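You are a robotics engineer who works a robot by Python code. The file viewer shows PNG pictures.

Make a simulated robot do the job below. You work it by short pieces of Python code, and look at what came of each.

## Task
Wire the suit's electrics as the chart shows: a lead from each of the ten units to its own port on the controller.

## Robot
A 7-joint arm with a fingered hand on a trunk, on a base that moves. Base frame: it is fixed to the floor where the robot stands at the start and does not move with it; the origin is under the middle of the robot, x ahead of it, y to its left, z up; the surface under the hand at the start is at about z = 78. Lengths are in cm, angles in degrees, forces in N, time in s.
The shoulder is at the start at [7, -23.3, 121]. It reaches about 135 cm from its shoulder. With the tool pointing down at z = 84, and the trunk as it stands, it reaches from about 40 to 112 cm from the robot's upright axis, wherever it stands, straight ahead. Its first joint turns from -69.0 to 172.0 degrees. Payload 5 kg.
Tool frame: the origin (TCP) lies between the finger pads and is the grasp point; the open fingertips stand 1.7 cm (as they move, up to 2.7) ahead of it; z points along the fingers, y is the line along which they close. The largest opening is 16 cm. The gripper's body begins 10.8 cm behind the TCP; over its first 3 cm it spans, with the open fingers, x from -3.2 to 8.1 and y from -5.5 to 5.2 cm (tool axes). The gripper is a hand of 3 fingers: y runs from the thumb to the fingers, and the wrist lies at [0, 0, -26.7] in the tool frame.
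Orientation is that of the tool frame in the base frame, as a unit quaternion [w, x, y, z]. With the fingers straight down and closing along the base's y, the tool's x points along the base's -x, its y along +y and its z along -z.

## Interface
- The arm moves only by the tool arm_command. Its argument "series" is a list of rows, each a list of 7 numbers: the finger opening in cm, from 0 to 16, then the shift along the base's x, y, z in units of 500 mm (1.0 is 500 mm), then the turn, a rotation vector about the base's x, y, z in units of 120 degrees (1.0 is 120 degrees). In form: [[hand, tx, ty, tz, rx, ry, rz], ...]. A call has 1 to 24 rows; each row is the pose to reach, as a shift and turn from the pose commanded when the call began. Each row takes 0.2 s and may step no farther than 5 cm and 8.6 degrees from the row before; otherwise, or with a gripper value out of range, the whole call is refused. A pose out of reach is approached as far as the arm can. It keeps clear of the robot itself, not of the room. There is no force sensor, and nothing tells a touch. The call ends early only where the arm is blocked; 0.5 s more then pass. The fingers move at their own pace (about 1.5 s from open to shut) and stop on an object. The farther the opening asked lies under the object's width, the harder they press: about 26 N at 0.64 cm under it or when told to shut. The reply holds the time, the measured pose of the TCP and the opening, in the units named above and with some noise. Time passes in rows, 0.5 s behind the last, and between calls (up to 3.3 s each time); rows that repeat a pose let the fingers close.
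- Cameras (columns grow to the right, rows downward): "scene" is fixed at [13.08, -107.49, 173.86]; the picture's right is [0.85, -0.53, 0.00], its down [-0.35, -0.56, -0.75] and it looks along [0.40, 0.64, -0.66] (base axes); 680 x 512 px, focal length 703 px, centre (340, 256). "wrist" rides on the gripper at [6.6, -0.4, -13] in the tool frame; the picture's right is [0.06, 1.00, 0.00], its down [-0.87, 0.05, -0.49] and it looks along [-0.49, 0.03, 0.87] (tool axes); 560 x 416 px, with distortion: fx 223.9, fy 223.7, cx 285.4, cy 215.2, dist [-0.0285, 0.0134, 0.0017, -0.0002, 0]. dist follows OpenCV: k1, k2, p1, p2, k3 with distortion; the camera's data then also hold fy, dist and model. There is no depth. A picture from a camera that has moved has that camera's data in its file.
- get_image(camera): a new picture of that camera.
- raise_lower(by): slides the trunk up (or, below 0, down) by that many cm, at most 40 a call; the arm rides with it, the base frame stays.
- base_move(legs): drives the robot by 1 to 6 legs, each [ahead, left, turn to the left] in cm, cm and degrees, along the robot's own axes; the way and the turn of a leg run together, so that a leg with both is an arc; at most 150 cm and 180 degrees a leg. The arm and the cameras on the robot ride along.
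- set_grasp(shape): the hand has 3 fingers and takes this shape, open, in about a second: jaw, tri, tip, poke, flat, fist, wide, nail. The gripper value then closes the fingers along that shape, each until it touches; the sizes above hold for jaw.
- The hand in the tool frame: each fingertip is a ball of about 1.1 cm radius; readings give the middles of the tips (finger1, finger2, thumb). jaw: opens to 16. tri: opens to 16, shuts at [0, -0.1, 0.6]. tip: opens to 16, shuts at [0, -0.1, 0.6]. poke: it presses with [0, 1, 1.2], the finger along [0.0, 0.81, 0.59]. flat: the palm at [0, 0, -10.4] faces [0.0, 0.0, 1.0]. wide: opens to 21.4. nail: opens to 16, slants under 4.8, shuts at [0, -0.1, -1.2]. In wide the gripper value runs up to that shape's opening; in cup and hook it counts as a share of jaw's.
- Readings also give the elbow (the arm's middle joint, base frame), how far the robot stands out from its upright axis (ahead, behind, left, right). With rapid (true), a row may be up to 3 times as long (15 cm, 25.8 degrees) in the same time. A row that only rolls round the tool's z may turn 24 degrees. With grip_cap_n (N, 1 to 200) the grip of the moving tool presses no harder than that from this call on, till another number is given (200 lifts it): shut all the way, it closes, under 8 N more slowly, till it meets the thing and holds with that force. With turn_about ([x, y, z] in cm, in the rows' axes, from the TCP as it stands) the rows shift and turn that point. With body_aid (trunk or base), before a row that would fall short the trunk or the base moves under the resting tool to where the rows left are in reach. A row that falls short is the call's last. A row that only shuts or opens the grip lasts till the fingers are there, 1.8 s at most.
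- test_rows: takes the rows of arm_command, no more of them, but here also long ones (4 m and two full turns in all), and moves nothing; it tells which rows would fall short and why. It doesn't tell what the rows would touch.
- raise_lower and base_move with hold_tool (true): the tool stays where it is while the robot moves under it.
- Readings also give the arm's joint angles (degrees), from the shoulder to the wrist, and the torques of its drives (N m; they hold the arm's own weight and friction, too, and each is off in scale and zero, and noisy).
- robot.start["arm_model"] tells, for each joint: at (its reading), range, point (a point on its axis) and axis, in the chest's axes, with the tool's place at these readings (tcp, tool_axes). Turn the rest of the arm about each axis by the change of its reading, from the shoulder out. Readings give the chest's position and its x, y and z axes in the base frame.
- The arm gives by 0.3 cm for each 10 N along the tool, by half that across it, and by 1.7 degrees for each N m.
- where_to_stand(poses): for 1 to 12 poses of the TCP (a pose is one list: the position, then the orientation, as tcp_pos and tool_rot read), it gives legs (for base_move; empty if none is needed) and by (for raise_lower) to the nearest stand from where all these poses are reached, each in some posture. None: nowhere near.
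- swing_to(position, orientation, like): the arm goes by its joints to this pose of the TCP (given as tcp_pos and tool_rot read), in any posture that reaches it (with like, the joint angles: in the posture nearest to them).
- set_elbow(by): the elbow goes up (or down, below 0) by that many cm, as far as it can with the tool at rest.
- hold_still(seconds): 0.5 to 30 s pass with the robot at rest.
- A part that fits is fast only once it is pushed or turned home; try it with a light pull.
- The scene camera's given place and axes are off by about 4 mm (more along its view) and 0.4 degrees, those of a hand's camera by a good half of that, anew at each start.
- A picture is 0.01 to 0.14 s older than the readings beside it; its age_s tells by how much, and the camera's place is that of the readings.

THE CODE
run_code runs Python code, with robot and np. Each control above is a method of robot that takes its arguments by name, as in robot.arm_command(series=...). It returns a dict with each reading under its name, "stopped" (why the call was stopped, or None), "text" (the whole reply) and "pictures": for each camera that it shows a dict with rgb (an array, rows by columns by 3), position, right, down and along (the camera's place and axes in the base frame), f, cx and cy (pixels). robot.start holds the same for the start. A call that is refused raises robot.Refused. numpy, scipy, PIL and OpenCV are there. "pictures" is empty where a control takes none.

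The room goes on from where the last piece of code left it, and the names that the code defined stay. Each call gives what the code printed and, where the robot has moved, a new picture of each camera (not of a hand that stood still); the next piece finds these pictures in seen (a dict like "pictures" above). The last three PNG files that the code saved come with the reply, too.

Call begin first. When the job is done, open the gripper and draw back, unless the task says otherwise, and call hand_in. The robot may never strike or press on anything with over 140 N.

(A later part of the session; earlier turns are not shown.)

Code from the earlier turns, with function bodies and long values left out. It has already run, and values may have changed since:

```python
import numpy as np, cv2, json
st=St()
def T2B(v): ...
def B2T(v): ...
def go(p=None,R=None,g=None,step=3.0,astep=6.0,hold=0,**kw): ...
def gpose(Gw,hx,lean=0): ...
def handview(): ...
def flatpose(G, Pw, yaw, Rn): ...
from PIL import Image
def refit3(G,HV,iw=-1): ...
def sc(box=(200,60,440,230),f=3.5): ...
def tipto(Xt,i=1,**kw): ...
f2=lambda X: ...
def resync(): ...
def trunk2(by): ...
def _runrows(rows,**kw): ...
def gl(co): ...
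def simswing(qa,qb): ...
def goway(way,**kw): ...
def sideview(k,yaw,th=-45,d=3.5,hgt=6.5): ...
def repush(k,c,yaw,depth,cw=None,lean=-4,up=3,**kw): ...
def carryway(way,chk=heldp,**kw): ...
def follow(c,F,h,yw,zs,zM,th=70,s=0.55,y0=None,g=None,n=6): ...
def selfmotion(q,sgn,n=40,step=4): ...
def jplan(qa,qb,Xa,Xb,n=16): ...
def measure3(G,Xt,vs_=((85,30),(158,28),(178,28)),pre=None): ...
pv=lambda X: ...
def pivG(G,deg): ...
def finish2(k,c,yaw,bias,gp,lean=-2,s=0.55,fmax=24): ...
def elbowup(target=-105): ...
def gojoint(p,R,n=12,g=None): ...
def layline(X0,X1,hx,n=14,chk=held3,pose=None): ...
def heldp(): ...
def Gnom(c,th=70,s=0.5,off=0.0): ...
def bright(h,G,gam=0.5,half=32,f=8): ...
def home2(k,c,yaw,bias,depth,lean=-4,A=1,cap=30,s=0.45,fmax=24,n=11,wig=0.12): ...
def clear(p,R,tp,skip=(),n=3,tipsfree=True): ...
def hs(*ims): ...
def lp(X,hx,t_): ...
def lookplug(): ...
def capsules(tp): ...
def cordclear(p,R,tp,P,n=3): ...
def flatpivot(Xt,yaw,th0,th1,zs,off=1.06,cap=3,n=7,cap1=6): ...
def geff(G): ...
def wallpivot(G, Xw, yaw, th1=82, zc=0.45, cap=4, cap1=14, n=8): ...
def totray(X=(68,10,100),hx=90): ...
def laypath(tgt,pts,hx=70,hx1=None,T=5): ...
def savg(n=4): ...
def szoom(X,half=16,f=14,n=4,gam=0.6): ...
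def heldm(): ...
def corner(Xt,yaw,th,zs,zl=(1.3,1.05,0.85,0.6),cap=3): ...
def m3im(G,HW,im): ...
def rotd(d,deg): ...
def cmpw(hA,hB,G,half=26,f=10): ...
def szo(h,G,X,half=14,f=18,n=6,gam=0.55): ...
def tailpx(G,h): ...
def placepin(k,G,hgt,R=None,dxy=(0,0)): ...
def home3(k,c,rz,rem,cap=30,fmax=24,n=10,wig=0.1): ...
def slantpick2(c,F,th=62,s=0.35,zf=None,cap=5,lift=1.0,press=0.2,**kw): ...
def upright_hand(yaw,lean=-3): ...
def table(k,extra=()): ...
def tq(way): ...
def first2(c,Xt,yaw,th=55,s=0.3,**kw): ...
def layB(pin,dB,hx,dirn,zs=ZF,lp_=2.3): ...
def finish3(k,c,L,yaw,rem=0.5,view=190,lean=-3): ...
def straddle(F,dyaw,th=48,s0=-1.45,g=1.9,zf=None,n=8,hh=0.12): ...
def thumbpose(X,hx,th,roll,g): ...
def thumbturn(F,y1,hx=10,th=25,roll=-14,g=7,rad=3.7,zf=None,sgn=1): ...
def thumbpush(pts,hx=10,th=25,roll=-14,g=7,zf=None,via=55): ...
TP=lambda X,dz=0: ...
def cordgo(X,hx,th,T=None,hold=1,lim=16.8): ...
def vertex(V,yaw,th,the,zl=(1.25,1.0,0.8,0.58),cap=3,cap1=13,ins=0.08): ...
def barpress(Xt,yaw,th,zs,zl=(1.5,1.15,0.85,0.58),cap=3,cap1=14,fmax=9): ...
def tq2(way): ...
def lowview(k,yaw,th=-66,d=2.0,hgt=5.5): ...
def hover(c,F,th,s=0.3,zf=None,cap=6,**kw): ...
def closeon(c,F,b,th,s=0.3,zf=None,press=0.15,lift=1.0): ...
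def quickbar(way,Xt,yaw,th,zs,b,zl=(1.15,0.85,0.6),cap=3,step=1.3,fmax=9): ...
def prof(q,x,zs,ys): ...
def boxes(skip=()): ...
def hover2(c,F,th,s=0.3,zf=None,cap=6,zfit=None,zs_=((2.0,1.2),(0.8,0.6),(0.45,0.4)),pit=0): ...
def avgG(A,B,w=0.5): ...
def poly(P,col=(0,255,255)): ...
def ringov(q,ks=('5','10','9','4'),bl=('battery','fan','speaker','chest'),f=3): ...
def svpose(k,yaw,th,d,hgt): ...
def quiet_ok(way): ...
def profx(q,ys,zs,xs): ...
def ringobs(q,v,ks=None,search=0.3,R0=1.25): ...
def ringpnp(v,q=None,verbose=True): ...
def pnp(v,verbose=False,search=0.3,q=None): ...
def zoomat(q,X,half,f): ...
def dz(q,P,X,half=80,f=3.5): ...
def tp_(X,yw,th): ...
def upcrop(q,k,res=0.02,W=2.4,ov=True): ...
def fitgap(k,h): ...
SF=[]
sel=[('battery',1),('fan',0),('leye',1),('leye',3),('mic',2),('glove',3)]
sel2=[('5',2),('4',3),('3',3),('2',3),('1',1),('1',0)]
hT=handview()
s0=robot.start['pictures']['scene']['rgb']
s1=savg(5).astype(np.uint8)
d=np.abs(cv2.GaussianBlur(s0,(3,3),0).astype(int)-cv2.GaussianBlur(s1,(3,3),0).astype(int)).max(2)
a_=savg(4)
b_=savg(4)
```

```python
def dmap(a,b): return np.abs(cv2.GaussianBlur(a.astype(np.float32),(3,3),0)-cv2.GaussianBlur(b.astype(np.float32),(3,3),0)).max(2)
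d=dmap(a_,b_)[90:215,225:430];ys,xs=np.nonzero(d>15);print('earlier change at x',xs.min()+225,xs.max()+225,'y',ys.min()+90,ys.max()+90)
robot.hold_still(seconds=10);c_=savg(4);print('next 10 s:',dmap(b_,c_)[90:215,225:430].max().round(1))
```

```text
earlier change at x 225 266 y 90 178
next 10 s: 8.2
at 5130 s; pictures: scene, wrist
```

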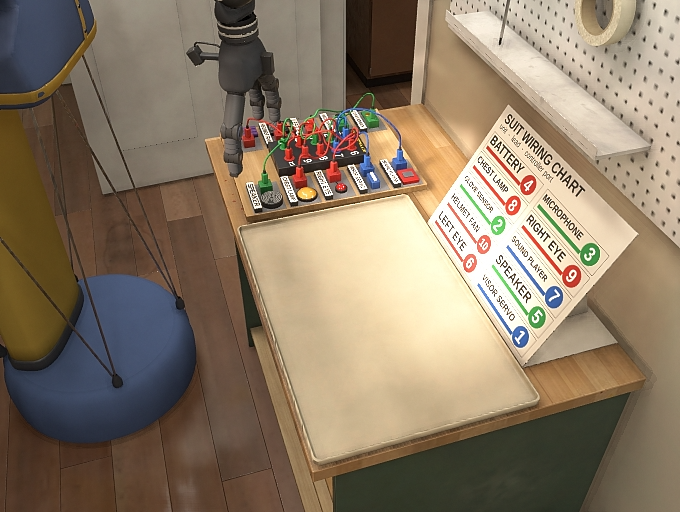

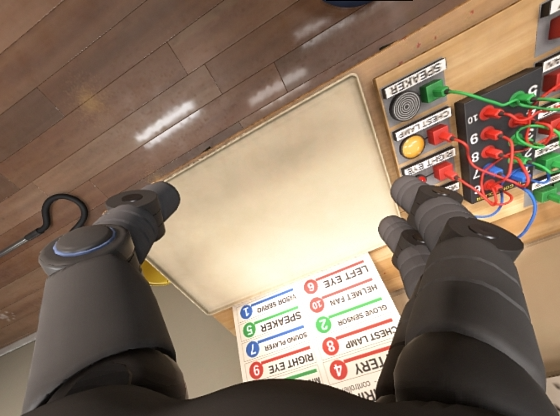

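Request:
hand_in()

```text
Handed in.
```

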